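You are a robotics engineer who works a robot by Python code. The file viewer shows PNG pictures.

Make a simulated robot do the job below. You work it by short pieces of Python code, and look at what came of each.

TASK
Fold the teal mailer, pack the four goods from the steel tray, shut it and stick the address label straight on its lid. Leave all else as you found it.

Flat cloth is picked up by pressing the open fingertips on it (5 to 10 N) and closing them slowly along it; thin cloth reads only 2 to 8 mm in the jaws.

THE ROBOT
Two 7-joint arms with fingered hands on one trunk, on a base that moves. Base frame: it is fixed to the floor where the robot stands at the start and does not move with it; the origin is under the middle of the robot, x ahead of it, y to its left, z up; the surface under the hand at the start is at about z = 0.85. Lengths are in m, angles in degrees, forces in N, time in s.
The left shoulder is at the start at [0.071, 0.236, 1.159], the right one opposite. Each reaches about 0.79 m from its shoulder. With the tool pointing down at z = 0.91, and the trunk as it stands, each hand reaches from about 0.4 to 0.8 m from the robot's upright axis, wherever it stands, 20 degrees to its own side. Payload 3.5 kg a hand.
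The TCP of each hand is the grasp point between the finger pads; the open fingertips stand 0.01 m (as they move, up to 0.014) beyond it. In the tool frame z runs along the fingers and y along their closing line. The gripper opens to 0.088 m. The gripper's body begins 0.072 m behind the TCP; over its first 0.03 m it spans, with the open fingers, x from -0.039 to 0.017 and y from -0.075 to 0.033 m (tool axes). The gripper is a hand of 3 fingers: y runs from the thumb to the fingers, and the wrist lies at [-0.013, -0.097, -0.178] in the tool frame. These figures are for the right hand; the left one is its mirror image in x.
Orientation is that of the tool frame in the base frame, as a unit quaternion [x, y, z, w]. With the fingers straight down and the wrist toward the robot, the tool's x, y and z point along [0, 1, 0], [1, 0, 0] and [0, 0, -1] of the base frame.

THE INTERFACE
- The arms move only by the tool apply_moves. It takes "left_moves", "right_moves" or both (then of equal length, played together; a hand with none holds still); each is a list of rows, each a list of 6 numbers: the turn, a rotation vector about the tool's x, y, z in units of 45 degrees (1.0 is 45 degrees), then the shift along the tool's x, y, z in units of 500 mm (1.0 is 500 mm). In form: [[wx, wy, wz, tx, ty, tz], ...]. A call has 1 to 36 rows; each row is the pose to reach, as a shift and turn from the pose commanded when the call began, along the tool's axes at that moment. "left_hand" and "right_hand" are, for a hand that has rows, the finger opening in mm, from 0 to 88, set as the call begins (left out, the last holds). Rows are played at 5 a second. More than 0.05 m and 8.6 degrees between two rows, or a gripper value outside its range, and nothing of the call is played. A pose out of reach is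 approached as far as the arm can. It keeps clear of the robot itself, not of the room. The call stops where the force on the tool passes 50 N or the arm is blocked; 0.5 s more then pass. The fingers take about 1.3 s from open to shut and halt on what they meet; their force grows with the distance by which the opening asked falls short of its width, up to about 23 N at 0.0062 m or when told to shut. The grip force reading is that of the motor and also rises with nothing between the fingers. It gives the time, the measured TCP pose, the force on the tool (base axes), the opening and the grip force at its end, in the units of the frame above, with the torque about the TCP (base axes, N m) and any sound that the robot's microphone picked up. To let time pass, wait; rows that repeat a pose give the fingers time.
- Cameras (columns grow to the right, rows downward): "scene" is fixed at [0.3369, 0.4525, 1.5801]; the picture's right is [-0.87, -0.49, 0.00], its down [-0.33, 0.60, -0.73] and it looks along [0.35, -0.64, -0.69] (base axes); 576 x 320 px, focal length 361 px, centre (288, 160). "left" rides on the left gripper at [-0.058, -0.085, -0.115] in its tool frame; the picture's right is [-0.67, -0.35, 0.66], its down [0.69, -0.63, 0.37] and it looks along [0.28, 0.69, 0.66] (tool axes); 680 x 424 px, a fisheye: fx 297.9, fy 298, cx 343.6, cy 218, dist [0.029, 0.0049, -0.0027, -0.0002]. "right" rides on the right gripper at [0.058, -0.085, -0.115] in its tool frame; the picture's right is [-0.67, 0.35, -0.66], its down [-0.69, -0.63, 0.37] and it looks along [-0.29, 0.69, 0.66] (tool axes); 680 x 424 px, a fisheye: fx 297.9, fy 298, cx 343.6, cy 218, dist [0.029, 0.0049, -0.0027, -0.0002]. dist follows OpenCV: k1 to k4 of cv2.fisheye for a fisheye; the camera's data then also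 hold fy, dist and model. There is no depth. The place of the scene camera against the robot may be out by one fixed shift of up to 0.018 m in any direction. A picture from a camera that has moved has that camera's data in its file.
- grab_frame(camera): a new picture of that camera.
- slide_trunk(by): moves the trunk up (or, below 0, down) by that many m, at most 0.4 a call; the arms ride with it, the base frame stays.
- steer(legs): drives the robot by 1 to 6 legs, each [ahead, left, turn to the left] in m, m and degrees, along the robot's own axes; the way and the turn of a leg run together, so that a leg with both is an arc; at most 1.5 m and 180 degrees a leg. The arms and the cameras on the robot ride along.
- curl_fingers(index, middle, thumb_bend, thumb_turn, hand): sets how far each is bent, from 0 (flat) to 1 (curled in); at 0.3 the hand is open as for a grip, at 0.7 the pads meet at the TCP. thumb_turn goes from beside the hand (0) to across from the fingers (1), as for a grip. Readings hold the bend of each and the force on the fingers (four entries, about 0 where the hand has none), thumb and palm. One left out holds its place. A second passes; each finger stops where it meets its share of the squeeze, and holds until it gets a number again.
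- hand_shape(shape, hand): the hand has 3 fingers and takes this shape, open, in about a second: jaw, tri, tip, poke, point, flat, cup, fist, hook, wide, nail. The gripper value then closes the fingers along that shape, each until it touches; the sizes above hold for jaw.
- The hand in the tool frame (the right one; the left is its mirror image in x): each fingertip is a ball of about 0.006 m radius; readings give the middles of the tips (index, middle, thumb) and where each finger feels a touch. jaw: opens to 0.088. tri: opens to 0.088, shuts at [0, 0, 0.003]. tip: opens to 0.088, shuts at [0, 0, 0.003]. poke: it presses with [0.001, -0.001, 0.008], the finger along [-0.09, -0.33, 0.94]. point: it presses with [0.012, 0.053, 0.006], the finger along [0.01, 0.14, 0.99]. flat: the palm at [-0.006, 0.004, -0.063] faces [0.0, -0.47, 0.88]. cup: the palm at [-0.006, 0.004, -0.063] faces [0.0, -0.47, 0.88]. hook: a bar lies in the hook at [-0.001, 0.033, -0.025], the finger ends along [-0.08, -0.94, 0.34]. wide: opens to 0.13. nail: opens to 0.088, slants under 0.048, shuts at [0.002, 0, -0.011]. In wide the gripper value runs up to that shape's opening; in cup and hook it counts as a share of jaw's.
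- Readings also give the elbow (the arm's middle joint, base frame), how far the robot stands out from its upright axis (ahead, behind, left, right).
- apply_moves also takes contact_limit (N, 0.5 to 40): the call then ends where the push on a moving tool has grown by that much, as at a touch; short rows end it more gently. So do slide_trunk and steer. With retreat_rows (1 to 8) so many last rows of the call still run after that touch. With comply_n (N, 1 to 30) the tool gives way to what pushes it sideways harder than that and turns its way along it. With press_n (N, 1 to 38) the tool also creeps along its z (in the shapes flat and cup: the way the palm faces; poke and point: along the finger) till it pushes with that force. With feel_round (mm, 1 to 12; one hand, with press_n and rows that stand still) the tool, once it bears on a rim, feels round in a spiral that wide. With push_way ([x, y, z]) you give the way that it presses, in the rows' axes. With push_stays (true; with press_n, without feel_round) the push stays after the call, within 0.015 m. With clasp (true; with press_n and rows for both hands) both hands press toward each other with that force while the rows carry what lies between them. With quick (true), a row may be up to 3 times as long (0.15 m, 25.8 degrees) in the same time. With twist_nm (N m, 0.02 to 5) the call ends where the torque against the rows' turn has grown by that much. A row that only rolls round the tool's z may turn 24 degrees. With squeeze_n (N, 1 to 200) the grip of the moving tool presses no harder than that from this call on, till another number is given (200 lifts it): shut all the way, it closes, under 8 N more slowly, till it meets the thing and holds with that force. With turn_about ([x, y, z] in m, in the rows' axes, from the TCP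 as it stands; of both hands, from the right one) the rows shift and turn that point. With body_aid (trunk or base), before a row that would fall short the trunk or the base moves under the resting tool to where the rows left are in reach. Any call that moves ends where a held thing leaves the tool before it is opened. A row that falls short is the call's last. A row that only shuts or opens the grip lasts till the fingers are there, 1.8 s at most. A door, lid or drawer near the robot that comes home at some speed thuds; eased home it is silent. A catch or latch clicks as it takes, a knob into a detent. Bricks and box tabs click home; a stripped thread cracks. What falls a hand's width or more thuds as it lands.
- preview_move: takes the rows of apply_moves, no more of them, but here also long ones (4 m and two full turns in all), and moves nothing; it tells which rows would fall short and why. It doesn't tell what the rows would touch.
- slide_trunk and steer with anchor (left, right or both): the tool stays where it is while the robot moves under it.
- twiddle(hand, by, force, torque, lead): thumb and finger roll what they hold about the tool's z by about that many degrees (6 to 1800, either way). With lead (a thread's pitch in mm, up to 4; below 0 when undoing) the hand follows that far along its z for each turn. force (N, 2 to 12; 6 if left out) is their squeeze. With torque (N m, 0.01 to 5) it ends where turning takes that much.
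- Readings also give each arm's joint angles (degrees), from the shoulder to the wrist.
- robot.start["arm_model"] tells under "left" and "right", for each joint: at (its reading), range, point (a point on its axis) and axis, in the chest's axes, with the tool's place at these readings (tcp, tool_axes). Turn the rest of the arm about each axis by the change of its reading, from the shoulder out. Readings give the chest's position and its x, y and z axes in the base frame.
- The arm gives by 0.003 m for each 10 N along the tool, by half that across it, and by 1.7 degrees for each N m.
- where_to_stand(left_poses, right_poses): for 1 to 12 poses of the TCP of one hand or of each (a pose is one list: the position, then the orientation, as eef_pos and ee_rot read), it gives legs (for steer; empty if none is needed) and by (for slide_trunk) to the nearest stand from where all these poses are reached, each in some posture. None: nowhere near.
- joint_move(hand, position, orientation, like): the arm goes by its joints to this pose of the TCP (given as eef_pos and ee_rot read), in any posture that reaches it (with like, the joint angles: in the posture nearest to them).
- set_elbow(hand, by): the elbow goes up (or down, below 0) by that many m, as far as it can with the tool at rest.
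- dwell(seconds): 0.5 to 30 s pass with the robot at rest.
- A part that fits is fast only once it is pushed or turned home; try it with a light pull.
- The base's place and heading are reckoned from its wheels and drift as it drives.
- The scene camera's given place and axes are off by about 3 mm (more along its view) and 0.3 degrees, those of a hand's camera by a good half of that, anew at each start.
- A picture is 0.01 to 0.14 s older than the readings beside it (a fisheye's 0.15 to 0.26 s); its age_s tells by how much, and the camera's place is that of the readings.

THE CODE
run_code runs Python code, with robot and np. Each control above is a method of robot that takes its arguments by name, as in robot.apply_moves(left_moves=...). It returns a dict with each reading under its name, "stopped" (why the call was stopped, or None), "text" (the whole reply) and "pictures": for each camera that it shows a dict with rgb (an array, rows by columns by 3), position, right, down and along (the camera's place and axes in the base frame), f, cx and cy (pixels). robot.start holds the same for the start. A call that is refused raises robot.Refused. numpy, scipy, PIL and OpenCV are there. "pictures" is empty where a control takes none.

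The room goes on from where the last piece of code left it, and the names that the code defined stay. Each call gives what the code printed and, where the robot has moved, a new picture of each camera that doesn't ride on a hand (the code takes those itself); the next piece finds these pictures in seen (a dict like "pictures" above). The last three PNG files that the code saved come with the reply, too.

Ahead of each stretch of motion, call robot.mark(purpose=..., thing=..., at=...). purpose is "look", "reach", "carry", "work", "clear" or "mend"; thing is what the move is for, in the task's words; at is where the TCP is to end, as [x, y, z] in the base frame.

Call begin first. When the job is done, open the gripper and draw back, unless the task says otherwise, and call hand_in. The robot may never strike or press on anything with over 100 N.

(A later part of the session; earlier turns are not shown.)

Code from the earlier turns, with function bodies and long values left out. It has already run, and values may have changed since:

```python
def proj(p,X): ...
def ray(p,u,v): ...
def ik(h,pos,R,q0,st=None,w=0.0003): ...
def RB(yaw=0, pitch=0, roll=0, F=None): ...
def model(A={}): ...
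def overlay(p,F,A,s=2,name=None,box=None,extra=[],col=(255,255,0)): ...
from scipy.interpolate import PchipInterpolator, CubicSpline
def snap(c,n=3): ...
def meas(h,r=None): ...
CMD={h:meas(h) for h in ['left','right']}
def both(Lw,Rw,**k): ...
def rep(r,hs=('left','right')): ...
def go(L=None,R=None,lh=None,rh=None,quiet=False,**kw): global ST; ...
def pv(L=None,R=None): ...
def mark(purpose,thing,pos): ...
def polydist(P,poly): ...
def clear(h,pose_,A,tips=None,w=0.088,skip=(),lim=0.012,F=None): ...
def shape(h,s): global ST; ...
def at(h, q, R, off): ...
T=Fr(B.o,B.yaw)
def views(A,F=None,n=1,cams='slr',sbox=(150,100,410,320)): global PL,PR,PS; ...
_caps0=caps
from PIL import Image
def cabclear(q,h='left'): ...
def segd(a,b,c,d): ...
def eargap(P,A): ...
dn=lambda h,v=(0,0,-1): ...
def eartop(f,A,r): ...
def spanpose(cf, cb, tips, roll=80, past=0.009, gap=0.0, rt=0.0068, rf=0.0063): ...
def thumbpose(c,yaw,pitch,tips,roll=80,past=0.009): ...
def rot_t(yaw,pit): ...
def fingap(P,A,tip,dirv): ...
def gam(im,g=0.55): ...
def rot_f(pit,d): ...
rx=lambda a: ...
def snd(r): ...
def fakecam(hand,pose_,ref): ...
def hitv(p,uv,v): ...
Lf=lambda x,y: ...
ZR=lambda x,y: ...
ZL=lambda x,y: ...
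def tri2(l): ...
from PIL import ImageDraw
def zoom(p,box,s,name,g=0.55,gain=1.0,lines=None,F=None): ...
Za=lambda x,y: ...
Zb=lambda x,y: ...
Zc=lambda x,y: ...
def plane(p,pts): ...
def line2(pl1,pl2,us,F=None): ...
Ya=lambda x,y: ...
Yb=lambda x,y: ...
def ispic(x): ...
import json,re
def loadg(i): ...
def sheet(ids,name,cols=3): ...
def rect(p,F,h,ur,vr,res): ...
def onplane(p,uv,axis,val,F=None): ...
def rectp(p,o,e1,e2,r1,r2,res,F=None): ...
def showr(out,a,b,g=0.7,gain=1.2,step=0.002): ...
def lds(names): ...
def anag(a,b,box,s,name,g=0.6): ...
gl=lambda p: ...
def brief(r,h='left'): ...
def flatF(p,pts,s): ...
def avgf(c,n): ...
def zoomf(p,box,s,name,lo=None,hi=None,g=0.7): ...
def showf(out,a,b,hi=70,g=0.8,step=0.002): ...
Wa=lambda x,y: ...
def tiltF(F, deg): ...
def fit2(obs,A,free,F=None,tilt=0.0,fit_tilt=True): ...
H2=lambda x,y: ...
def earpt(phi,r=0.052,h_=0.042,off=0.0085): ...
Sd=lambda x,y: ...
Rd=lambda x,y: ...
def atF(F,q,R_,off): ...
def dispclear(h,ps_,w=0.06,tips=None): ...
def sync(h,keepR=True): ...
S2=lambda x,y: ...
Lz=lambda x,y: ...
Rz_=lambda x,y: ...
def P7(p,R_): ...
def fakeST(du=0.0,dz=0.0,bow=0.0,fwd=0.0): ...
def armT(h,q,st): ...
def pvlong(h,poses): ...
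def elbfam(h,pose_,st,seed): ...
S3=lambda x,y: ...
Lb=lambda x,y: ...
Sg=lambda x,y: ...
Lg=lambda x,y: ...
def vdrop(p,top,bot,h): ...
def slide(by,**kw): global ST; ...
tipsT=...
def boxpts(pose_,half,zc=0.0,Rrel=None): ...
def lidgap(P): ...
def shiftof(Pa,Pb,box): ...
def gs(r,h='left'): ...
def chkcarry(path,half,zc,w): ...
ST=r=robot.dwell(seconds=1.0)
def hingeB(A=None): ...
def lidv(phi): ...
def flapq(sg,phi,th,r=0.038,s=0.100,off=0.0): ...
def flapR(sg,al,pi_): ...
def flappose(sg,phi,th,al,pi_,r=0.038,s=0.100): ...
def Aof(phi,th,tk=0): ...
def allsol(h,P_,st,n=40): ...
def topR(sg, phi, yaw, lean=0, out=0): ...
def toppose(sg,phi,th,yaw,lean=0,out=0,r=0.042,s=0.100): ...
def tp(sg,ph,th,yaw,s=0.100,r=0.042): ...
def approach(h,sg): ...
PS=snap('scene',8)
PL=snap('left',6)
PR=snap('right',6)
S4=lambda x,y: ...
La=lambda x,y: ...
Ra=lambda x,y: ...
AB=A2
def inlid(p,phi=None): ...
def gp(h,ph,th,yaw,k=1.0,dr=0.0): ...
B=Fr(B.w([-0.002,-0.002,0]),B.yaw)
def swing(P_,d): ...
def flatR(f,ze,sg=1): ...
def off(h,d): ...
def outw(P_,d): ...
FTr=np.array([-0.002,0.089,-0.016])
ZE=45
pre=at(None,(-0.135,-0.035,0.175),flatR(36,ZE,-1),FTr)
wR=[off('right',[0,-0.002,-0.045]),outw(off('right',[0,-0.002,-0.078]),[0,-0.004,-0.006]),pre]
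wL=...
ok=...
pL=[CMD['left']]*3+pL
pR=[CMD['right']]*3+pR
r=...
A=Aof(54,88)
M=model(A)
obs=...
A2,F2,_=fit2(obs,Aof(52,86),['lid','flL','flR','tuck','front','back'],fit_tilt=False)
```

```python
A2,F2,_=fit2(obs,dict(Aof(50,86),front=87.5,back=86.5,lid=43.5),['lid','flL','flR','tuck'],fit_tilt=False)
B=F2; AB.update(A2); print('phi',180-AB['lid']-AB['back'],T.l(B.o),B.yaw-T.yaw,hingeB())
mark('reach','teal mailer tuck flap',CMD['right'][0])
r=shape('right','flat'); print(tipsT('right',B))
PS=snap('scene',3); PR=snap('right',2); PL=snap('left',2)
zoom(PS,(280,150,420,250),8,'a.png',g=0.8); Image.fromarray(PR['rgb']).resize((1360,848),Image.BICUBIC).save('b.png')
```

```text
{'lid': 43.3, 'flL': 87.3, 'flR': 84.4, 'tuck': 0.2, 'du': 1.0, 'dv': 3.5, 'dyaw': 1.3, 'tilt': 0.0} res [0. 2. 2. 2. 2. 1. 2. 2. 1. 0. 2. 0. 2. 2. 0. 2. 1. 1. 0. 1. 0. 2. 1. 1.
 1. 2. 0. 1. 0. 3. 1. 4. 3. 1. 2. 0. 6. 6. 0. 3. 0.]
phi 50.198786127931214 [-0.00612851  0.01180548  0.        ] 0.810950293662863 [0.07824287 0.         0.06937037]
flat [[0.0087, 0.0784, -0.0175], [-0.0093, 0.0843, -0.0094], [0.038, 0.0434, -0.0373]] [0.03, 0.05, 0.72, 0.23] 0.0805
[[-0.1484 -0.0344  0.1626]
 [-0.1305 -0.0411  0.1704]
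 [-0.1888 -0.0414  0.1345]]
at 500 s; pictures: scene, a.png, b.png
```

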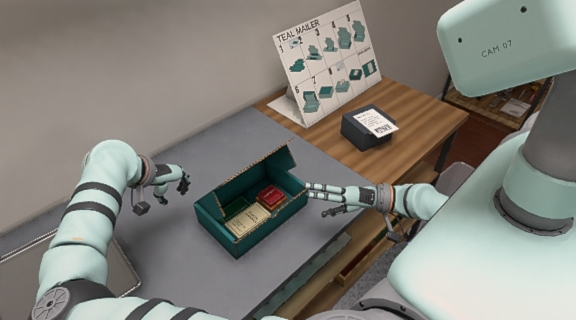

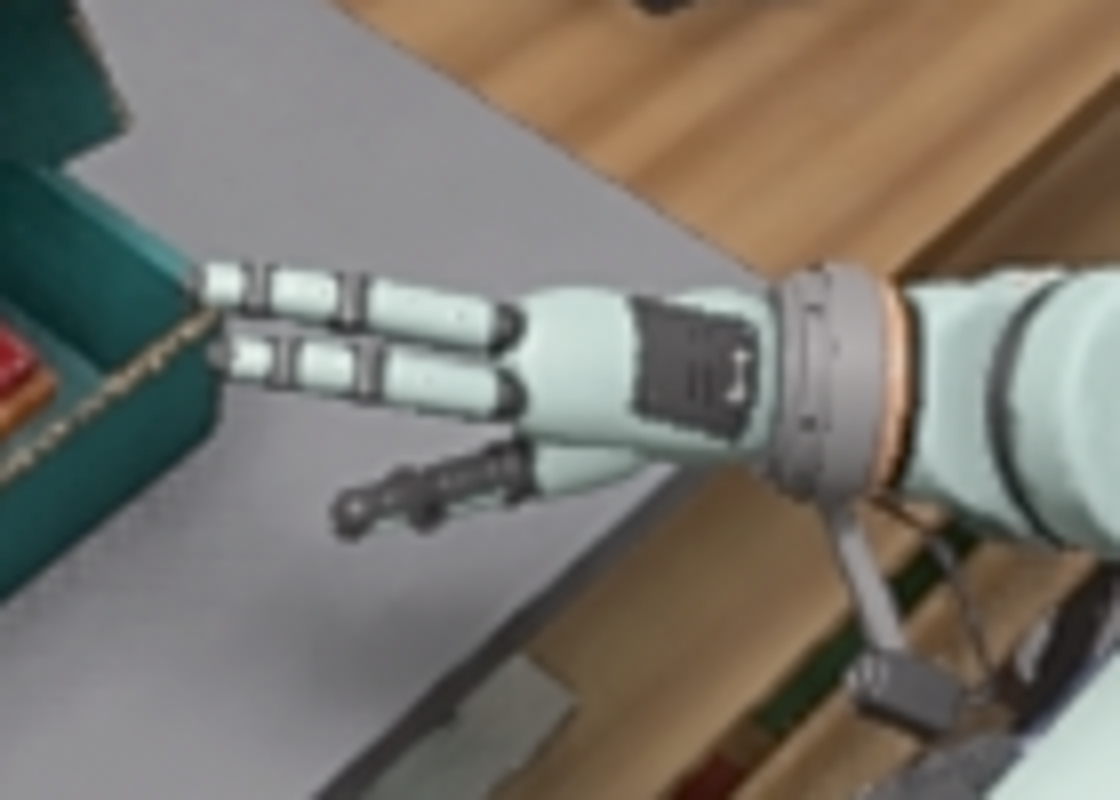

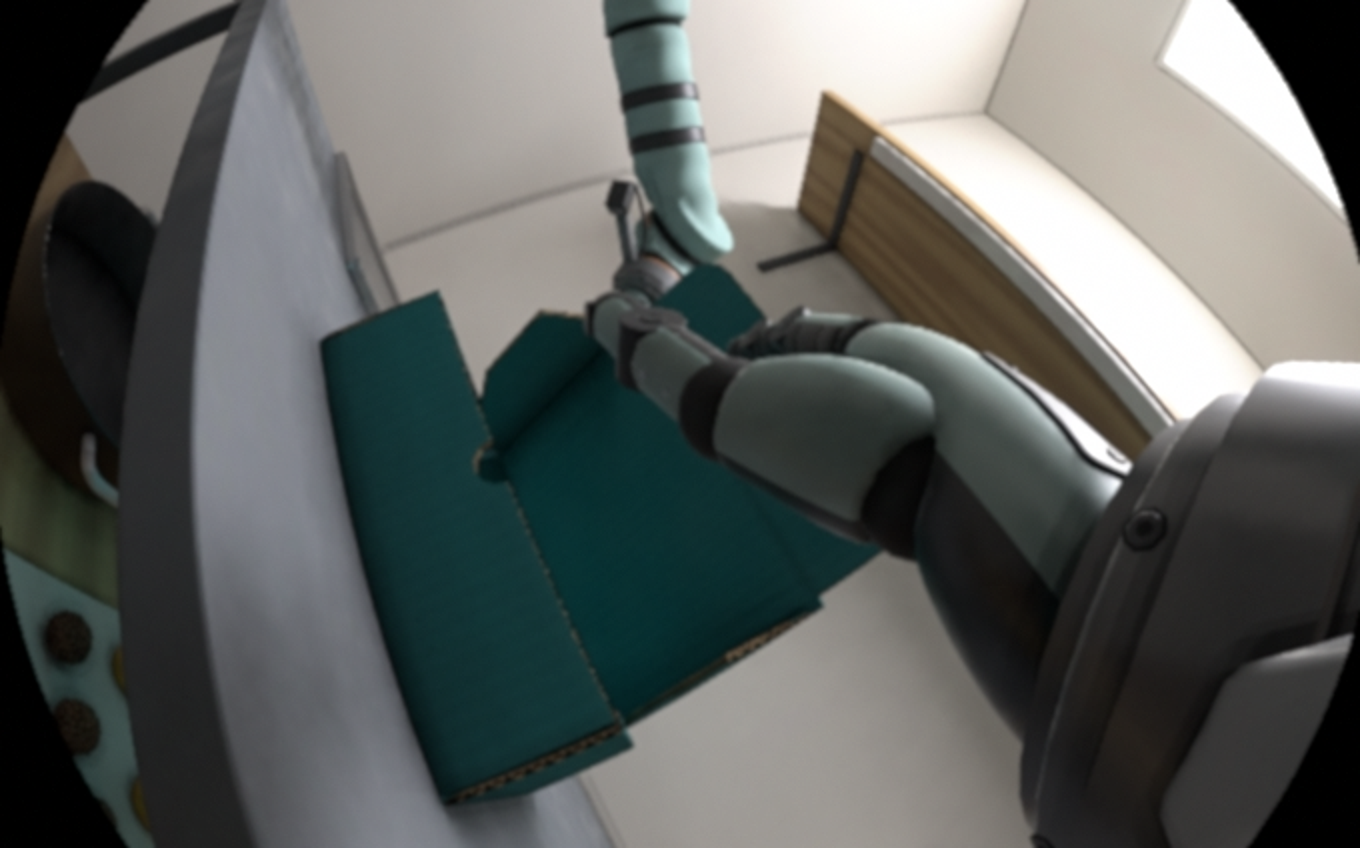

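```python
r=robot.preview_move(right_moves=[[0,0,0,0,0,0]],left_moves=[[0,0,0,0,0,0]])
for h in ('left','right'):
    line=[l for l in r['text'].split('\n') if l.startswith(h+' fingertips at')][0]
    tp=np.array(json.loads(line.split('): ')[1])); print(h,((tp-CMD[h][0])@CMD[h][1]).round(4).tolist(),ST[h+'_fingertips'])
H=hingeB()
def crease(phi): sv,nv=lidv(phi); return H+0.144*sv
def edge(phi,th,a=0.064,o=0.0): sv,nv=lidv(phi-th); return crease(phi)+a*sv+o*nv
for yaw in (-88,-92,-96,-100):
  for pit,roll in ((10,4),(15,4),(15,8),(20,6)):
    R_=RB(yaw,pit,roll); hT=0.055-0.046*np.sin(np.radians(pit))
    x=(B.w([0.094,0.03,hT]),R_); cl=clear('left',x,Aof(51,86),w=0.08,lim=0.03)
    q,e,a_=ik('left',*x,np.array(ST['left_joint angles'],float),ST); s0,e0,w0=armT('left',q,ST)
    g=lambda *ks:min([v for k,v in cl.items() if any(k.split('/')[1].startswith(z) for z in ks)]+[99])
    print(yaw,pit,roll,'f0',g('f0'),'f1',g('f1'),'th',g('th'),'cam',g('cam'),'other',{k:v for k,v in cl.items() if not k.split('/')[1].startswith(('f0','f1','th','cam'))},round(e,1),np.linalg.norm(w0-s0).round(3))
```

```text
left [[-0.0047, 0.0211, 0.0022], [0.0097, 0.0209, 0.0027], [0.0001, -0.022, 0.001]] [[-0.0049, 0.0215, 0.0029], [0.0093, 0.021, 0.0029], [0.0003, -0.022, 0.0012]]
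right [[0.0099, 0.0771, -0.0176], [-0.0078, 0.0832, -0.01], [0.0382, 0.043, -0.0373]] [[0.0087, 0.0784, -0.0175], [-0.0093, 0.0843, -0.0094], [0.038, 0.0434, -0.0373]]
-88 10 4 f0 2 f1 18 th 3 cam 11 other {'lid/palm': 27, 'lid/flange': 28, 'flL/flange': 28} 0.0 0.567
-88 15 4 f0 2 f1 18 th 3 cam 18 other {'lid/palm': 24, 'lid/flange': 21, 'flL/flange': 21} 0.0 0.571
-88 15 8 f0 1 f1 17 th 0 cam 16 other {'lid/palm': 19, 'lid/flange': 15, 'flL/flange': 15} 0.0 0.559
-88 20 6 f0 1 f1 17 th -3 cam 24 other {'back/flange': 28, 'lid/palm': 19, 'lid/flange': 13, 'beL/flange': 30, 'flL/palm': 27, 'flL/flange': 13, 'sL/flange': 28, 'iL/flange': 30} 0.0 0.568
-92 10 4 f0 -1 f1 15 th 6 cam 17 other {'lid/palm': 27} 0.0 0.576
-92 15 4 f0 -1 f1 15 th 6 cam 24 other {'lid/palm': 25, 'lid/flange': 26, 'flL/flange': 26} 0.0 0.58
-92 15 8 f0 -2 f1 14 th 3 cam 22 other {'lid/palm': 20, 'lid/flange': 19, 'flL/flange': 19} 0.0 0.568
-92 20 6 f0 -1 f1 15 th 0 cam 29 other {'back/flange': 29, 'lid/palm': 19, 'lid/flange': 17, 'flL/flange': 17, 'sL/flange': 30} 0.0 0.579
-96 10 4 f0 -3 f1 12 th 9 cam 23 other {'lid/palm': 27} 0.0 0.584
-96 15 4 f0 -3 f1 12 th 8 cam 29 other {'lid/palm': 25} 0.0 0.589
-96 15 8 f0 -4 f1 11 th 5 cam 27 other {'lid/palm': 20, 'lid/flange': 24, 'flL/flange': 24} 0.0 0.577
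-96 20 6 f0 -4 f1 12 th 3 cam 99 other {'lid/palm': 20, 'lid/flange': 22, 'flL/flange': 22} 0.0 0.587
-100 10 4 f0 -6 f1 9 th 12 cam 29 other {'lid/palm': 27} 1.4 0.59
-100 15 4 f0 -5 f1 9 th 10 cam 99 other {'lid/palm': 26} 3.9 0.589
-100 15 8 f0 -7 f1 8 th 7 cam 99 other {'lid/palm': 21, 'lid/flange': 28, 'flL/flange': 28} 0.0 0.587
-100 20 6 f0 -6 f1 9 th 6 cam 99 other {'lid/palm': 21, 'lid/flange': 27, 'flL/flange': 27} 4.0 0.59
at 500 s; pictures: scene
```

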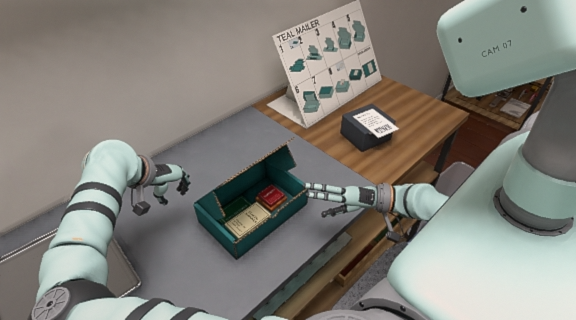

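```python
p_,R_=meas('right')
def toolpts(P,pts): return [(proj(P,p_+R_@np.array(x))+0.5).round(1).tolist() for x in pts]
mc=np.array([0.010,0.024,-0.070]); tp=np.array(ST['right_fingertips'][0]); mc2=np.array([-0.012,0.026,-0.072]); tp2=np.array(ST['right_fingertips'][1])
def draw(P,box,s,name,g=0.7):
    im=zoom(P,box,s,name,g=g); d=ImageDraw.Draw(im)
    for a,b,col in ((mc,tp,(255,255,0)),(mc2,tp2,(255,0,0))):
        for f in np.linspace(0,1,5):
            u,v=(proj(P,p_+R_@(a+(b-a)*f))+0.5-np.array(box[:2]))*s; d.ellipse([u-4,v-4,u+4,v+4],outline=col)
    im.save(name)
draw(PR,(340,130,480,210),9,'a.png',g=0.5); draw(PS,(295,170,365,220),16,'b.png')
# joints seen from the scene camera, cut with the finger's plane
for nm,x0,pts in (('mid',-0.0105,[(510,325),(355,300),(255,290),(212,285)]),('idx',0.0093,[(510,392),(368,372),(285,362),(232,355)])):
    out=[]
    for u,v in pts:
        o=np.array(PS['position']); d=ray(PS,u/8+280-0.5,v/8+150-0.5); d=d[1] if isinstance(d,tuple) else d
        ot=R_.T@(o-p_); dt=R_.T@d; t=(x0-ot[0])/dt[0]; out.append((ot+t*dt).round(4).tolist())
    print(nm,out)
```

```text
mid [[-0.0105, 0.031, -0.071], [-0.0105, 0.0623, -0.0428], [-0.0105, 0.078, -0.022], [-0.0105, 0.0852, -0.0133]]
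idx [[0.0093, 0.0354, -0.0746], [0.0093, 0.0617, -0.0481], [0.0093, 0.0757, -0.0318], [0.0093, 0.0851, -0.0217]]
at 500 s; pictures: a.png, b.png
```

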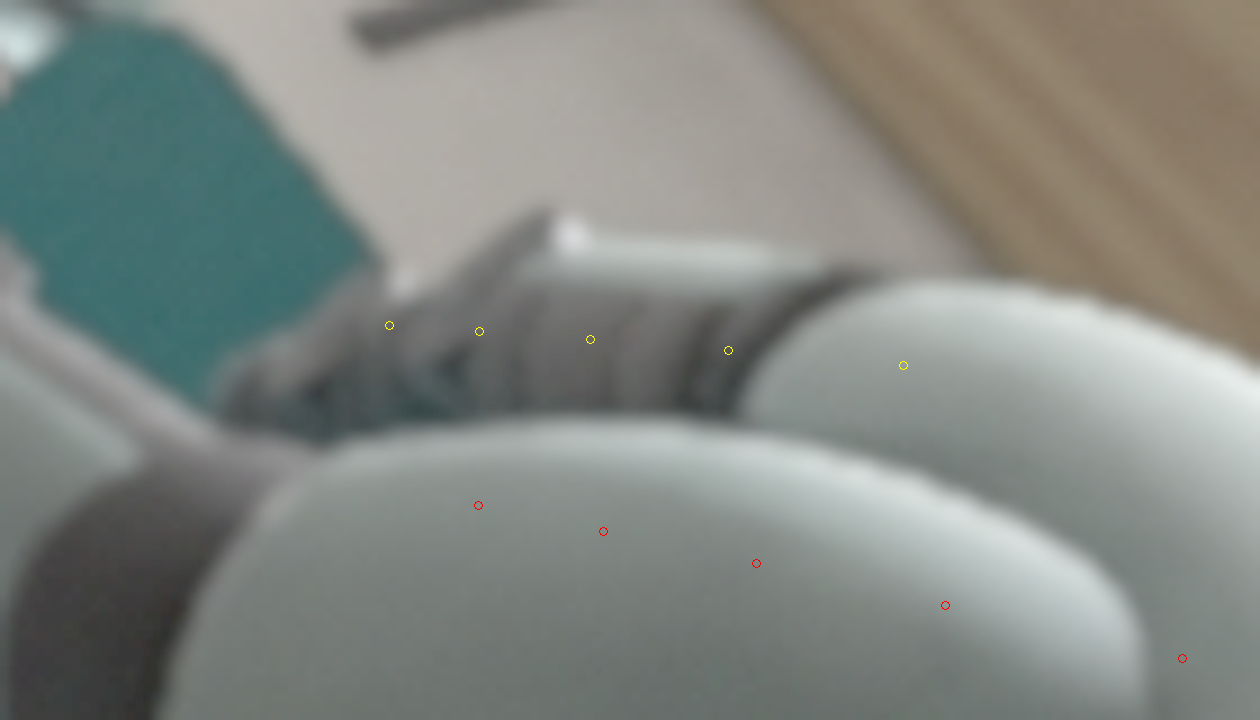

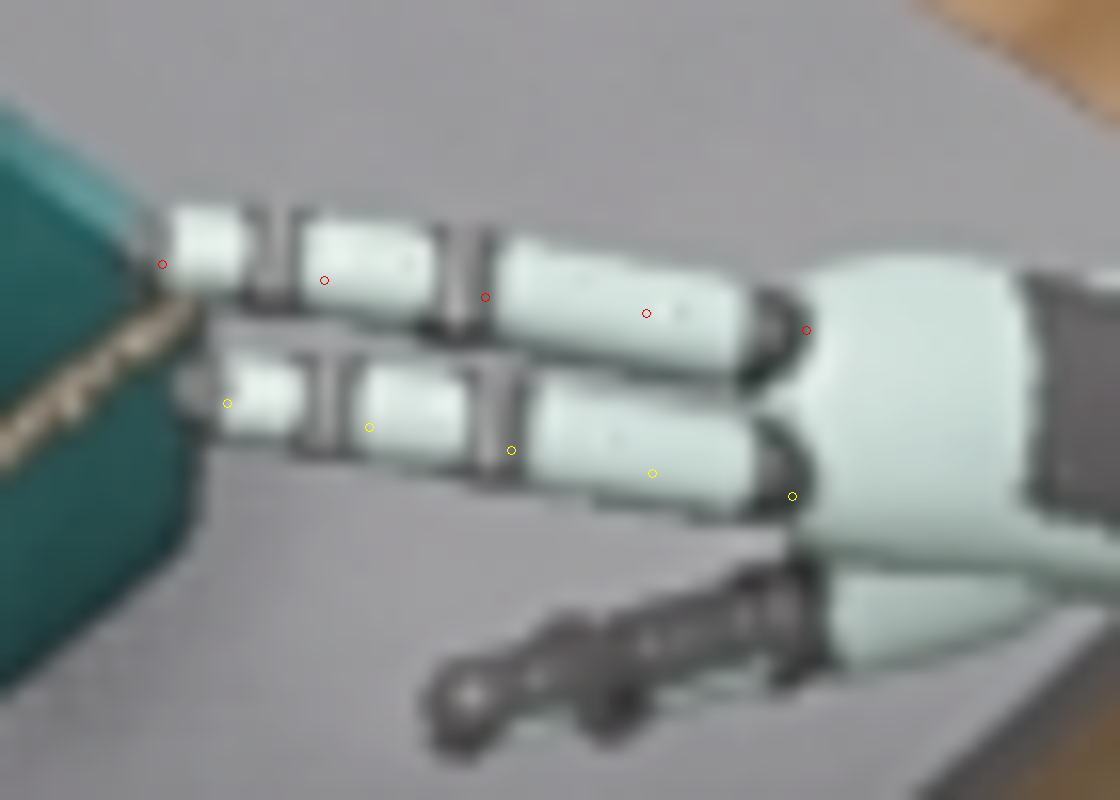

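```python
PR=snap('right',3); PS=snap('scene',3)
draw(PR,(340,130,480,210),9,'a.png',g=0.5); draw(PS,(295,170,365,220),16,'b.png')
```

```text
at 500 s; pictures: a.png, b.png
```

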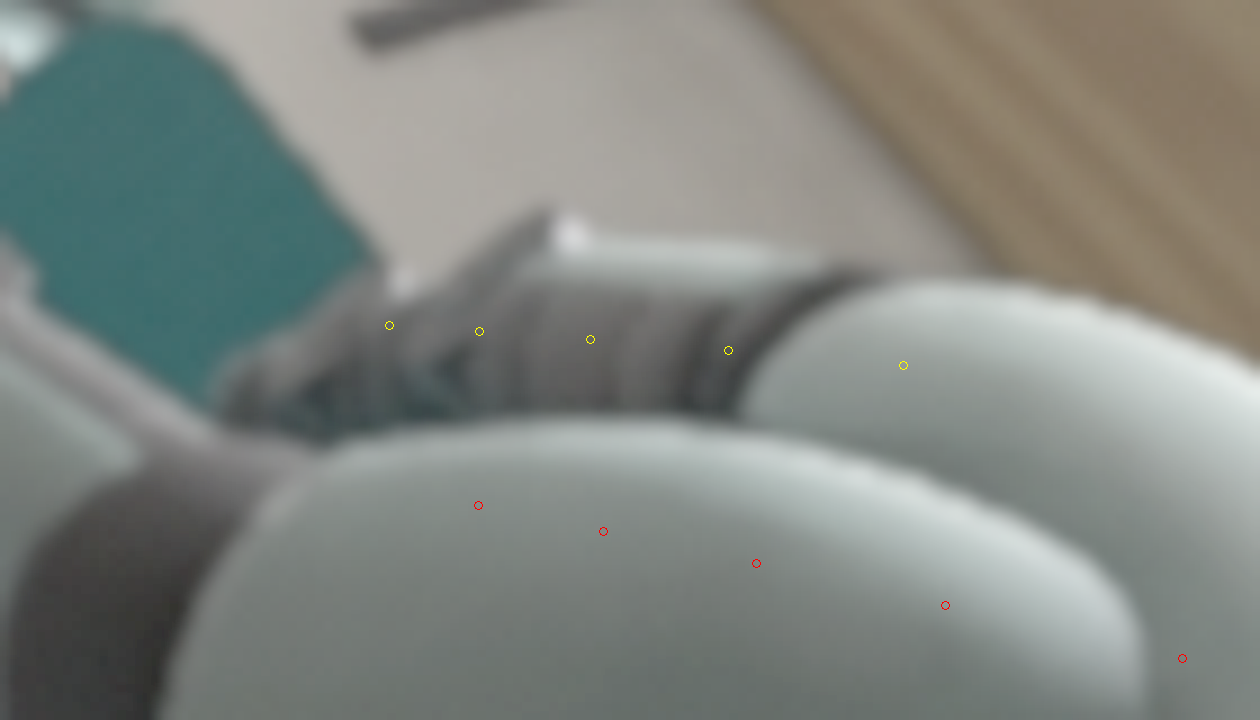

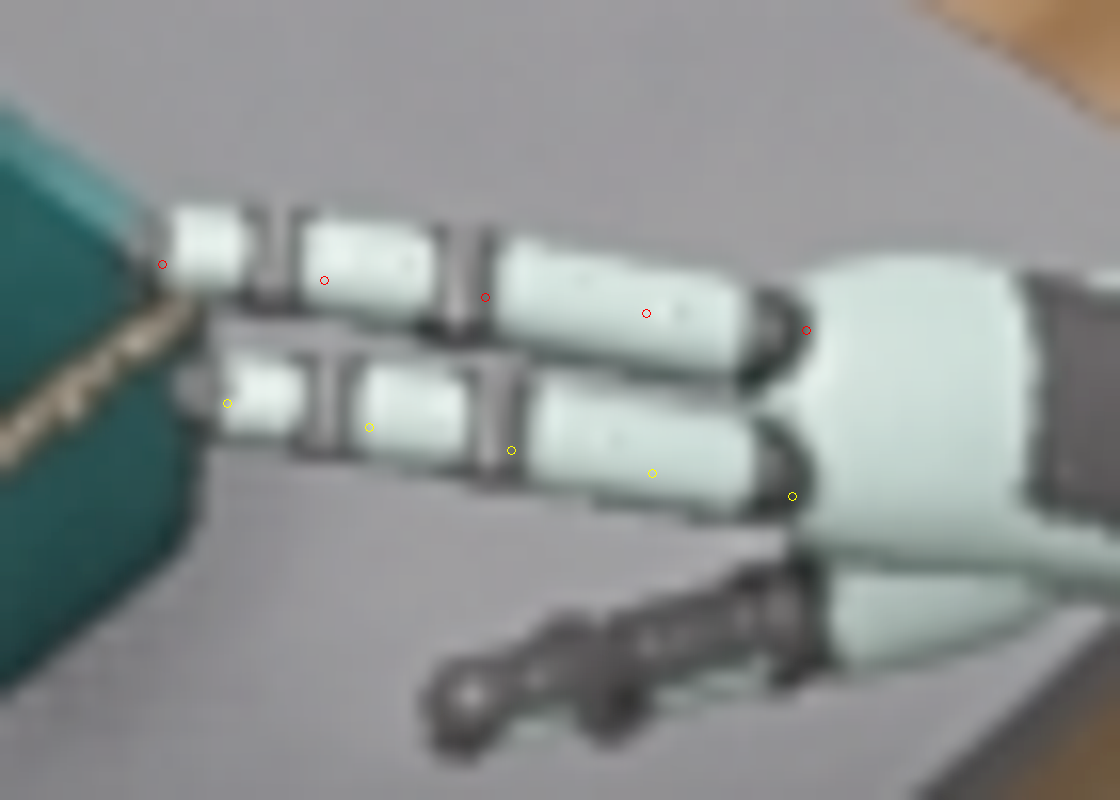

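```python
g=robot.grab_frame(camera='right'); print({k:v for k,v in g.items() if k not in ('pictures','text')}); print(g['text'][:600]); print({k:v for k,v in g['pictures']['right'].items() if k!='rgb'})
print(toolpts(PR,ST['right_fingertips']), ST['time'])
```

```text
{'stopped': None, 'taken': ''}
taken
{'position': array([ 0.3736, -0.0445,  0.9233]), 'right': array([-0.1856, -0.4351,  0.881 ]), 'down': array([ 0.2966, -0.8796, -0.3719]), 'along': array([0.9368, 0.1923, 0.2923]), 'f': 297.9, 'cx': 343.6, 'cy': 218.0, 'fy': 298.0, 'dist': array([ 0.029 ,  0.0049, -0.0027, -0.0002]), 'model': 'fisheye', 'age_s': 0.191}
[[383.2, 166.2], [393.2, 186.2], [357.4, 139.9]] 499.6
at 500 s; pictures: none, as the robot has not moved
```

```python
GAM=44.0; MT=np.array([-0.0093,0.088,-0.015]); TIPS=np.array([[0.009,0.081,-0.022],MT,[0.036,0.045,-0.040]])
def flat2(f,ze=45,sg=-1):
    g=np.radians(GAM); f=np.radians(f); ze=np.radians(ze); m=np.array([np.sin(f),0,-np.cos(f)]); fd=np.cos(ze)*np.array([np.cos(f),0,np.sin(f)])+np.sin(ze)*np.array([0,-sg,0.])
    y=np.cos(g)*fd-np.sin(g)*m; z=np.sin(g)*fd+np.cos(g)*m
    return B.R@np.stack([np.cross(y,z),y,z],1)
VT=0.033; OV=0.022; RR=0.0085
def tipat(phi,th,f,roll=0.0):
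    fr=np.radians(f); pd=np.array([np.cos(fr),0,np.sin(fr)]); m=np.array([np.sin(fr),0,-np.cos(fr)])
    if th-phi<=f: t=edge(phi,th)+OV*pd-RR*m
    else: t=edge(phi,th,0.064-OV-0.0063*np.radians(th-phi-f),RR-0.0005)
    return t+[0,VT,0]
def tpose(phi,th,f): return at(None,tipat(phi,th,f),flat2(f),MT)
def flatsph(P_):
    C=[('f0',np.array([0.010,0.030,-0.072]),TIPS[0],0.008),('f1',np.array([-0.011,0.030,-0.071]),TIPS[1],0.008),('th',np.array([0.012,0.0,-0.07]),TIPS[2],0.009),('thb',np.array([0,-0.018,-0.078]),np.array([0.012,0.0,-0.07]),0.015)]
    C+=[c for c in _caps0('right') if c[0] in ('palm','flange','wrist','cam')]
    return [(nm,B.l(P_[0]+P_[1]@(a+(b-a)*f)),r) for nm,a,b,r in C for f in np.linspace(0,1,9)]
def clearf(P_,A,lim=0.008):
    sp=flatsph(P_); P=np.array([s[1] for s in sp]); r=np.array([s[2] for s in sp]); res={}
    for k,poly in model(A).items():
        if k.startswith('slot'): continue
        d=polydist(P,poly)-r
        for i in np.where(d<lim)[0]: res[k+'/'+sp[i][0]]=min(res.get(k+'/'+sp[i][0],99),round(d[i]*1000))
    Pt=T.l(B.w(P)); d=np.hypot(np.maximum(-0.192-Pt[:,0],0),np.maximum(Pt[:,2]+0.002,0))-r
    return res,(sp[int(d.argmin())][0],round(d.min()*1000))
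KEY=[(55,0,3),(50,0,4),(42.5,0,15),(39,15,23),(37,35,23),(35,58,23),(31,80,10),(28.5,101,-3)]
hover=tpose(*KEY[0])
wR=[at(None,(-0.105,-0.008,0.235),flat2(10),MT),at(None,(-0.062,0.018,0.256),flat2(4),MT),hover]
RL=RB(-88,15,5); stopL=(B.w([0.094,0.03,0.043]),RL)
wL=[(B.w([0.106,0.095,0.085]),RB(-87,8,8)),(B.w([0.102,0.04,0.05]),RL),stopL]
pL,pR=both(wL,wR,dp=0.025); print(len(pL))
A50=Aof(50.2,86)
q=np.array(ST['left_joint angles'],float)
for i,x in enumerate(pL):
    q,e,a_=ik('left',*x,q,ST); print('L',i,B.l(x[0]).round(3),clear('left',x,A50,w=min(0.08,0.03+0.012*(i+1)),lim=0.012),round(e,1),q.round())
q=np.array(ST['right_joint angles'],float)
for i,x in enumerate(pR):
    q,e,a_=ik('right',*x,q,ST); print('R',i,B.l(x[0]+x[1]@MT).round(3),clearf(x,A50,0.015),round(e,1),q.round(),armT('right',q,ST)[1])
for k in KEY[1:]+[(24,102,-6),(20,101,-8)]:
    x=tpose(*k); q,e,a_=ik('right',*x,q,ST); s0,e0,w0=armT('right',q,ST); print(k,tipat(*k).round(3),'edge',edge(*k[:2]).round(3)[[0,2]],clearf(x,Aof(k[0],88,k[1])),round(e,1),q.round(),e0,np.linalg.norm(w0-s0).round(2))
pv(L=pL,R=pR);
```

```text
9
L 0 [0.093 0.139 0.11 ] {} 0.0 [ 69.  44. -61.  67. 124. -67. -46.]
L 1 [0.099 0.127 0.103] {} 0.0 [ 69.  41. -60.  63. 126. -67. -49.]
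L 2 [0.104 0.112 0.095] {} 0.0 [ 68.  38. -59.  59. 127. -67. -51.]
L 3 [0.106 0.097 0.086] {} 0.0 [ 68.  34. -58.  55. 128. -66. -54.]
L 4 [0.106 0.08  0.076] {} 0.0 [ 67.  31. -57.  52. 129. -66. -56.]
L 5 [0.105 0.064 0.066] {} 0.0 [ 67.  28. -56.  47. 130. -66. -59.]
L 6 [0.103 0.05  0.057] {} 0.0 [ 66.  25. -55.  43. 132. -67. -62.]
L 7 [0.101 0.038 0.049] {'back/f0b': 11, 'back/f0tip': 12, 'back/thb': 10, 'lid/f0b': 11, 'lid/f0tip': 12, 'lid/tha': 12, 'lid/thb': 10} 0.0 [ 66.  22. -54.  40. 133. -67. -64.]
L 8 [0.094 0.03  0.043] {'back/f0b': 2, 'back/f0tip': 4, 'back/tha': 4, 'back/thb': 2, 'back/thtip': 8, 'lid/f0a': 11, 'lid/f0b': 2, 'lid/f0tip': 4, 'lid/tha': 3, 'lid/thb': 2} 0.0 [ 65.  22. -55.  43. 131. -65. -63.]
R 0 [-0.129 -0.034  0.19 ] ({}, ('flange', 115)) 0.0 [-19.  18. -20. 133.  69. -26. -65.] [-0.567 -0.3    0.094]
R 1 [-0.123 -0.026  0.206] ({}, ('flange', 129)) 0.0 [-18.  13. -18. 135.  65. -35. -54.] [-0.56  -0.279  0.086]
R 2 [-0.115 -0.017  0.221] ({}, ('wrist', 141)) 0.0 [-15.   9. -17. 136.  63. -43. -43.] [-0.546 -0.261  0.079]
R 3 [-0.105 -0.008  0.235] ({}, ('wrist', 151)) 0.0 [-12.   7. -17. 137.  62. -50. -32.] [-0.527 -0.247  0.073]
R 4 [-0.09   0.004  0.247] ({}, ('wrist', 165)) 0.0 [ -8.   2. -16. 137.  57. -58. -23.] [-0.503 -0.226  0.068]
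R 5 [-0.069  0.015  0.256] ({}, ('wrist', 175)) 0.0 [ -2.  -1. -16. 136.  55. -64. -16.] [-0.473 -0.209  0.067]
R 6 [-0.051  0.023  0.256] ({}, ('wrist', 175)) 0.0 [  2.  -2. -15. 133.  54. -65. -14.] [-0.454 -0.201  0.068]
R 7 [-0.034  0.029  0.254] ({}, ('wrist', 173)) 0.0 [  4.  -3. -14. 129.  53. -65. -14.] [-0.438 -0.196  0.069]
R 8 [-0.02   0.033  0.249] ({'tuck/f0': 11, 'tuck/f1': 10}, ('wrist', 168)) 0.0 [  7.  -4. -14. 126.  53. -64. -15.] [-0.427 -0.194  0.071]
(50, 0, 4) [-0.034  0.033  0.239] edge [-0.055  0.229] ({'tuck/f0': 1, 'tuck/f1': 1}, ('wrist', 156)) 0.0 [  3.  -3. -16. 127.  53. -60. -18.] [-0.447 -0.197  0.068] 0.31
(42.5, 0, 15) [-0.056  0.033  0.224] edge [-0.075  0.21 ] ({'tuck/f0': 1, 'tuck/f1': 1}, ('wrist', 110)) 0.0 [ -2.   4. -21. 123.  59. -39. -41.] [-0.474 -0.231  0.067] 0.33
(39, 15, 23) [-0.075  0.033  0.202] edge [-0.092  0.186] ({'tuck/f0': 1, 'tuck/f1': 1}, ('wrist', 71)) 0.0 [ -0.  17. -30. 118.  67. -14. -61.] [-0.465 -0.297  0.076] 0.35
(37, 35, 23) [-0.084  0.033  0.175] edge [-0.101  0.158] ({'tuck/f0': 1, 'tuck/f1': 1}, ('wrist', 48)) 0.0 [ -4.  15. -30. 115.  92. -15. -89.] [-0.485 -0.285  0.074] 0.37
(35, 58, 23) [-0.082  0.033  0.143] edge [-0.099  0.127] ({'tuck/f0': 1, 'tuck/f1': 0}, ('wrist', 21)) 0.0 [  -6.    9.  -26.  108.  108.  -23. -106.] [-0.499 -0.258  0.07 ] 0.39
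(31, 80, 10) [-0.076  0.033  0.12 ] edge [-0.087  0.095] ({'tuck/f1': 0}, ('wrist', 36)) 0.0 [ -9.   6. -23. 112.  77. -30. -68.] [-0.515 -0.239  0.071] 0.38
(28.5, 101, -3) [-0.066  0.033  0.108] edge [-0.068  0.077] ({'tuck/f1': 0}, ('flange', 54)) 0.0 [-11.  -2. -18. 116.  62. -47. -41.] [-0.52  -0.201  0.071] 0.36
(24, 102, -6) [-0.068  0.033  0.098] edge [-0.067  0.065] ({'tuck/f1': 0}, ('flange', 50)) 0.0 [-11.  -3. -18. 116.  61. -50. -37.] [-0.522 -0.198  0.072] 0.36
(20, 101, -8) [-0.07   0.033  0.088] edge [-0.067  0.055] ({'tuck/f1': 0}, ('flange', 45)) 0.0 [-12.  -3. -18. 115.  61. -51. -36.] [-0.525 -0.197  0.072] 0.36
preview: every row is in reach
left fingertips at the last pose, as now bent (base frame): [[0.78, -0.011, 0.898], [0.794, -0.014, 0.899], [0.795, 0.029, 0.888]]
right fingertips at the last pose, as now bent (base frame): [[0.662, 0.054, 1.095], [0.68, 0.043, 1.095], [0.616, 0.06, 1.082]]
at 500 s; pictures: scene
```

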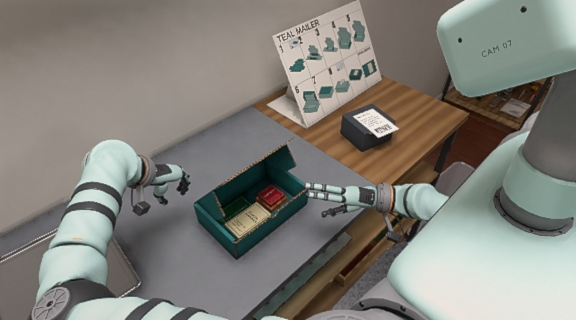

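```python
hover=tpose(56.5,0,3)
wR=[at(None,(-0.103,-0.008,0.238),flat2(10),MT),at(None,(-0.060,0.018,0.261),flat2(4),MT),hover]
pL,pR=both(wL,wR,dp=0.02); print(len(pL))
r=pv(L=pL,R=pR)
if 'every row' in r['text']:
    mark('reach','teal mailer tuck flap',pR[-1][0])
    r=go(L=pL,R=pR,lh=80); snd(r); print(r['right_fingertips'],r['right_bend'],r['left_fingertips'])
    views(A50,n=3)
```

```text
12
preview: every row is in reach
left fingertips at the last pose, as now bent (base frame): [[0.78, -0.011, 0.898], [0.794, -0.014, 0.899], [0.795, 0.029, 0.888]]
right fingertips at the last pose, as now bent (base frame): [[0.667, 0.053, 1.098], [0.684, 0.042, 1.098], [0.62, 0.059, 1.086]]
L tcp [0.0951 0.0292 0.0432] err [ 1.1 -0.8  0.2] F [0.1 0.1 0.5] w 0.0801 g 0.0 ff [0.0, 0.0, 0.1, 0.0, 0.3, 0.0] 
   tips [[0.0924, -0.0164, 0.0509], [0.1058, -0.0157, 0.0531], [0.0943, 0.0738, 0.0293]] q [64, 23, -55, 45, 130, -64, -62] elb [-0.17  0.29  0.25]
R tcp [-0.057   0.0026  0.1787] err [-1.8  0.4  0.4] F [-0.3 -0.1 -0.1] w 0.0003 g 0.1 ff [0.1, 0.0, 0.0, 0.0, 0.0, 0.0] 
   tips [[-0.0369, 0.0411, 0.2504], [-0.0173, 0.0339, 0.2544], [-0.0792, 0.0306, 0.2381]] q [12, 13, -23, 127, 45, -52, 2] elb [-0.39 -0.29  0.08]
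t 502.5 | left joints allow a turn about the tool's z of: [10.0, -30.0] | right joints allow a turn about the tool's z of: [20.0, -350.0]
[[0.01, 0.0808, -0.0198], [-0.0092, 0.0892, -0.0158], [0.0331, 0.0469, -0.0389]] [0.0, 0.0, 0.7, 0.0] [[-0.0046, 0.0459, 0.004], [0.009, 0.0462, 0.003], [0.0004, -0.0467, 0.0019]]
at 502 s; pictures: scene, a.png, b.png, c.png
```

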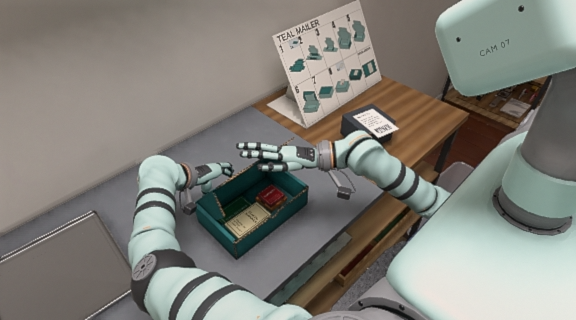

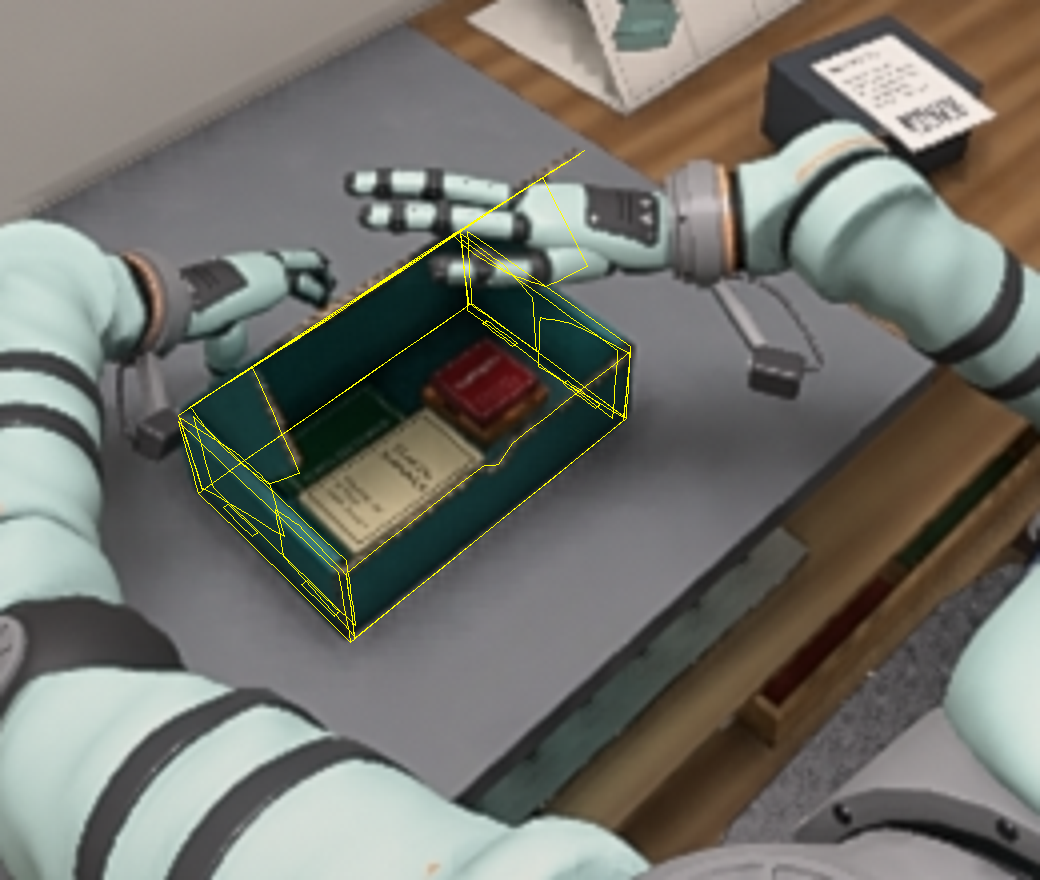

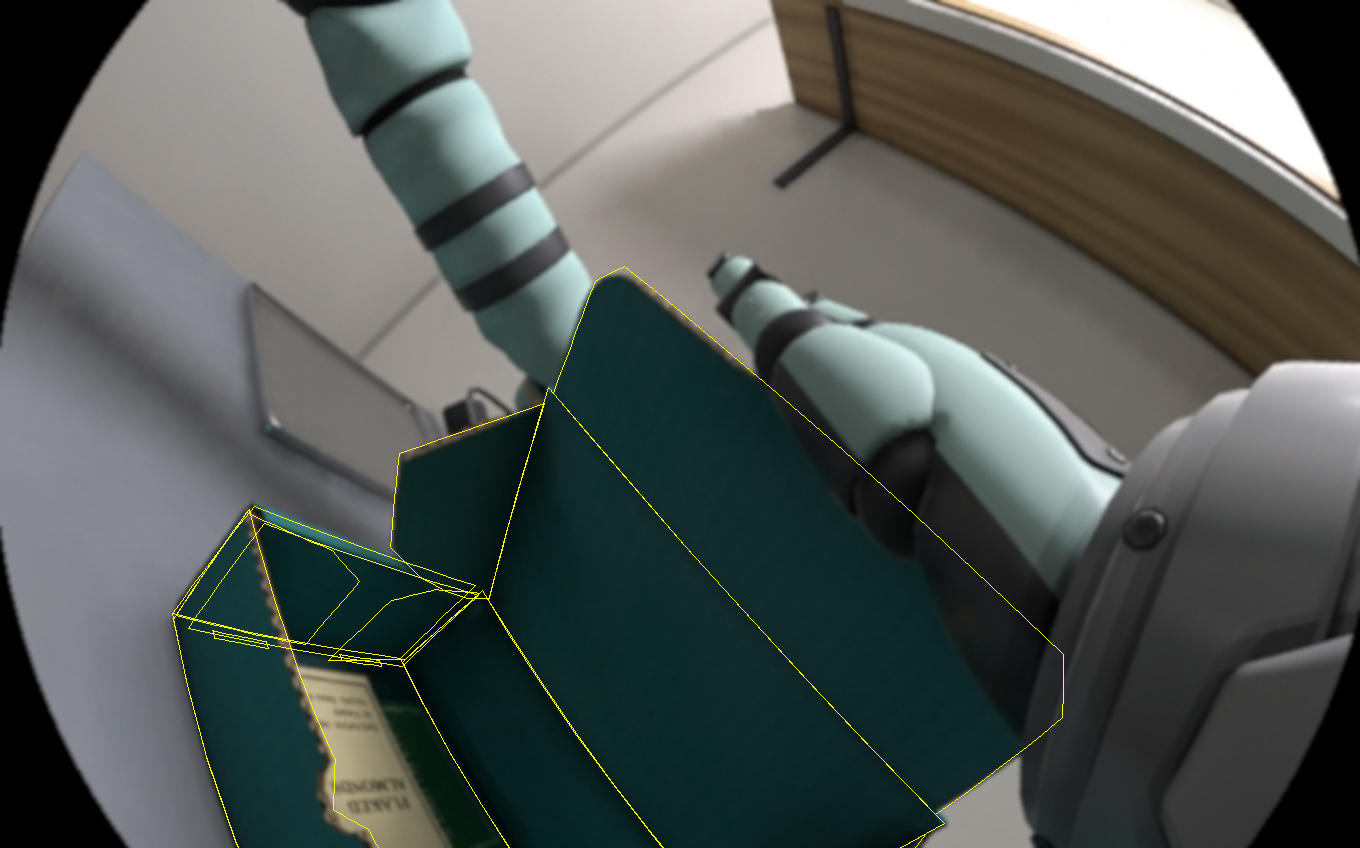

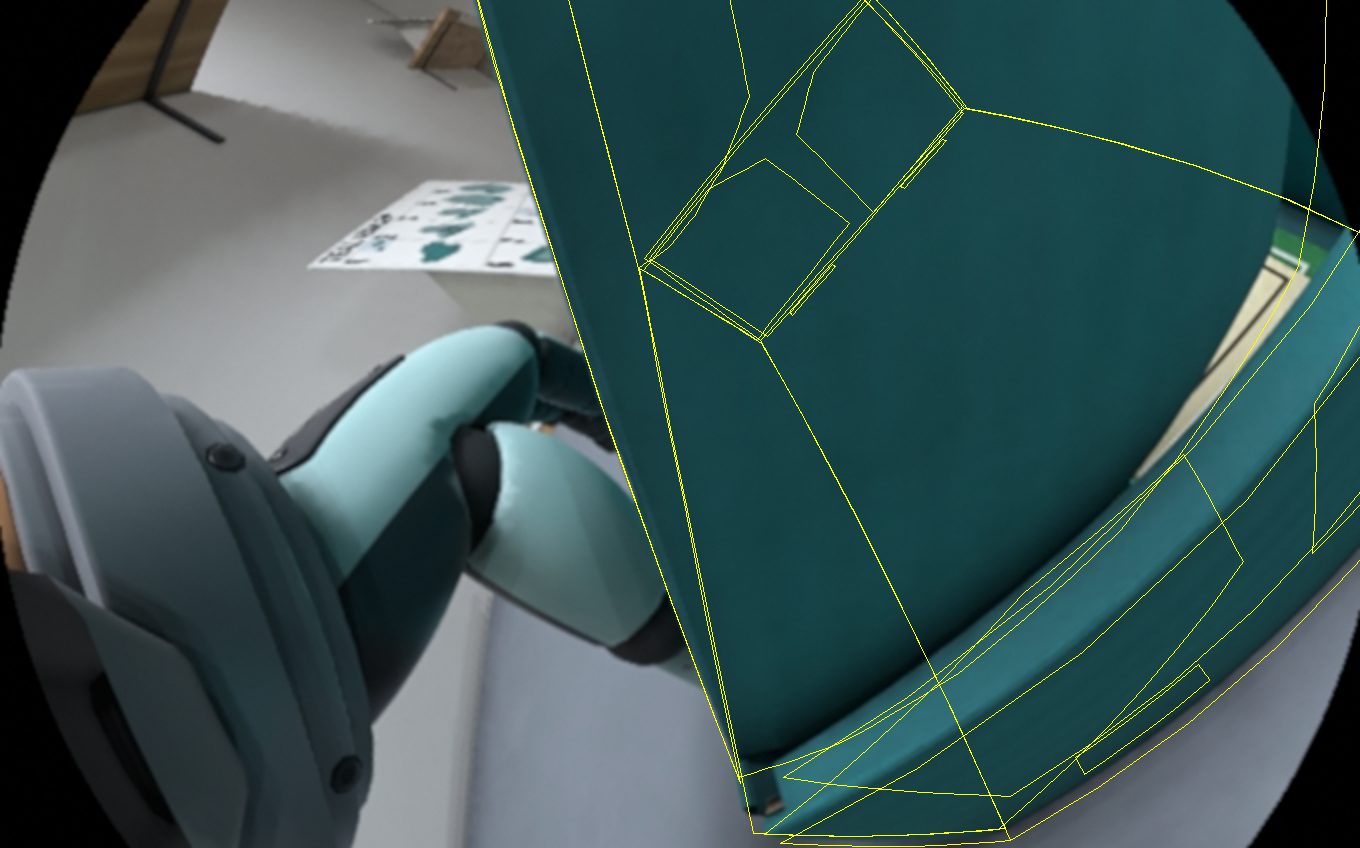

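```python
TIPS=np.array(ST['right_fingertips']); MT=TIPS[1].copy()
def keypath(K,step=0.008):
    K=np.array(K,float); P=np.array([tipat(*k) for k in K]); s=np.r_[0,np.cumsum(np.maximum(np.linalg.norm(np.diff(P,axis=0),axis=1),np.abs(np.diff(K[:,2]))*step/4.0))]
    fk_=PchipInterpolator(s,K,axis=0); n=int(np.ceil(s[-1]/step)); t=np.arange(1,n+1)/n; t=0.75*t+0.25*(3*t**2-2*t**3)
    return [fk_(x*s[-1]) for x in t]
KP=keypath([(56.5,0,3),(50,0,4),(42.5,0.5,15),(39,15,23),(37,35,23),(35,58,23)])
rowsR=[tpose(*k) for k in KP]; print(len(rowsR))
q=np.array(ST['right_joint angles'],float)
for i,(k,x) in enumerate(zip(KP,rowsR)):
    q,e,a_=ik('right',*x,q,ST)
    if i%2==0 or i==len(KP)-1: print(k.round(1),clearf(x,Aof(k[0],88,k[1])),round(e,1),q.round(),armT('right',q,ST)[1])
r=pv(R=rowsR)
if 'every row' in r['text']:
    mark('work','teal mailer tuck flap: fold it down',rowsR[-1][0])
    r=go(R=rowsR,quiet=True); rep(r); gs(r,'right'); gs(r,'left'); snd(r)
    views(Aof(35,88,58),n=3)
```

```text
18
[54.8  0.   3.1] ({'tuck/f0': -2, 'tuck/f1': 0}, ('wrist', 166)) 0.0 [ 12.  14. -23. 126.  44. -50.   1.] [-0.398 -0.277  0.082]
[51.   0.   3.7] ({'tuck/f0': -2, 'tuck/f1': 0}, ('wrist', 157)) 0.0 [  9.  14. -24. 127.  43. -48.  -1.] [-0.412 -0.28   0.079]
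[46.4  0.1  7.9] ({'tuck/f0': -2, 'tuck/f1': 0}, ('wrist', 136)) 0.0 [  6.  16. -27. 126.  41. -39.  -7.] [-0.43  -0.289  0.079]
[42.2  0.6 15.6] ({'tuck/f0': -2, 'tuck/f1': 0}, ('wrist', 106)) 0.0 [  5.  20. -31. 123.  38. -24. -17.] [-0.439 -0.307  0.083]
[39.9  9.  21.7] ({'tuck/f0': -2, 'tuck/f1': 0}, ('wrist', 79)) 0.0 [  4.  23. -35. 119.  34. -10. -24.] [-0.44  -0.324  0.088]
[38.3 20.2 23. ] ({'tuck/f0': -2, 'tuck/f1': 0}, ('wrist', 63)) 0.0 [  4.  25. -37. 117.  32.  -4. -26.] [-0.445 -0.33   0.09 ]
[37.3 32.  23. ] ({'tuck/f0': -2, 'tuck/f1': 0}, ('wrist', 50)) 0.0 [  3.  25. -39. 115.  31.   0. -28.] [-0.448 -0.334  0.091]
[36.3 43.2 23. ] ({'tuck/f0': -2, 'tuck/f1': 0}, ('wrist', 37)) 0.0 [  3.  26. -41. 112.  30.   4. -29.] [-0.447 -0.336  0.092]
[35.4 53.4 23. ] ({'tuck/f0': -2, 'tuck/f1': 0}, ('wrist', 25)) 0.0 [  4.  26. -42. 109.  29.   8. -29.] [-0.443 -0.337  0.093]
[35. 58. 23.] ({'tuck/f0': -2, 'tuck/f1': 0}, ('wrist', 19)) 0.0 [  5.  27. -43. 108.  28.   9. -29.] [-0.441 -0.338  0.093]
preview: every row is in reach
right fingertips at the last pose, as now bent (base frame): [[0.605, 0.07, 0.984], [0.619, 0.059, 0.995], [0.568, 0.07, 0.958]]
L tcp [0.0953 0.0298 0.046 ] err [ 1.3 -0.2  3. ] F [10.4  0.5  0.1] w 0.0798 g 5.4 ff [4.8, 0.0, 0.0, 0.1, 6.1, 0.0] 
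   tips [[0.0951, -0.0139, 0.0533], [0.1054, -0.0113, 0.0545], [0.098, 0.0687, 0.0317]] q [65, 22, -54, 42, 131, -66, -63] elb [-0.17  0.28  0.26]
R tcp [-0.1001 -0.0004  0.063 ] err [-6.5 -2.3  4.4] F [-14.6   0.1   7.3] w 0.0808 g 0.0 ff [2.3, 16.3, 0.0, 0.1, 0.1, 0.1] 
   tips [[-0.1102, 0.0374, 0.1366], [-0.0983, 0.0307, 0.1545], [-0.1435, 0.0266, 0.1099]] q [5, 28, -44, 108, 27, 13, -31] elb [-0.44 -0.35  0.1 ]
t 506.6 | left_touch: [[-0.0086, 0.0378, -0.0137], -, [-0.006, -0.0328, -0.0343]] | right_touch: [[0.0082, 0.0863, -0.0189], [-0.0075, 0.0789, -0.0335], -] | right joints allow a turn about the tool's z of: [40.0, -180.0]
506.6 None 0.0808 0.0 [2.3, 16.3, 0.0, 0.1, 0.1, 0.1] [-14.0, 4.0, 7.3] touch [[0.0082, 0.0863, -0.0189], [-0.0075, 0.0789, -0.0335], None] tips [[0.0111, 0.0801, -0.0201], [-0.0066, 0.0938, -0.0223], [0.0331, 0.0469, -0.0389]]
506.6 None 0.0798 5.4 [4.8, 0.0, 0.0, 0.1, 6.1, 0.0] [10.2, -2.3, 0.1] touch [[-0.0086, 0.0378, -0.0137], None, [-0.006, -0.0328, -0.0343]] tips [[-0.002, 0.044, 0.0042], [0.0084, 0.0422, 0.0034], [0.0037, -0.0412, 0.004]]
at 507 s; pictures: scene, a.png, b.png, c.png
```

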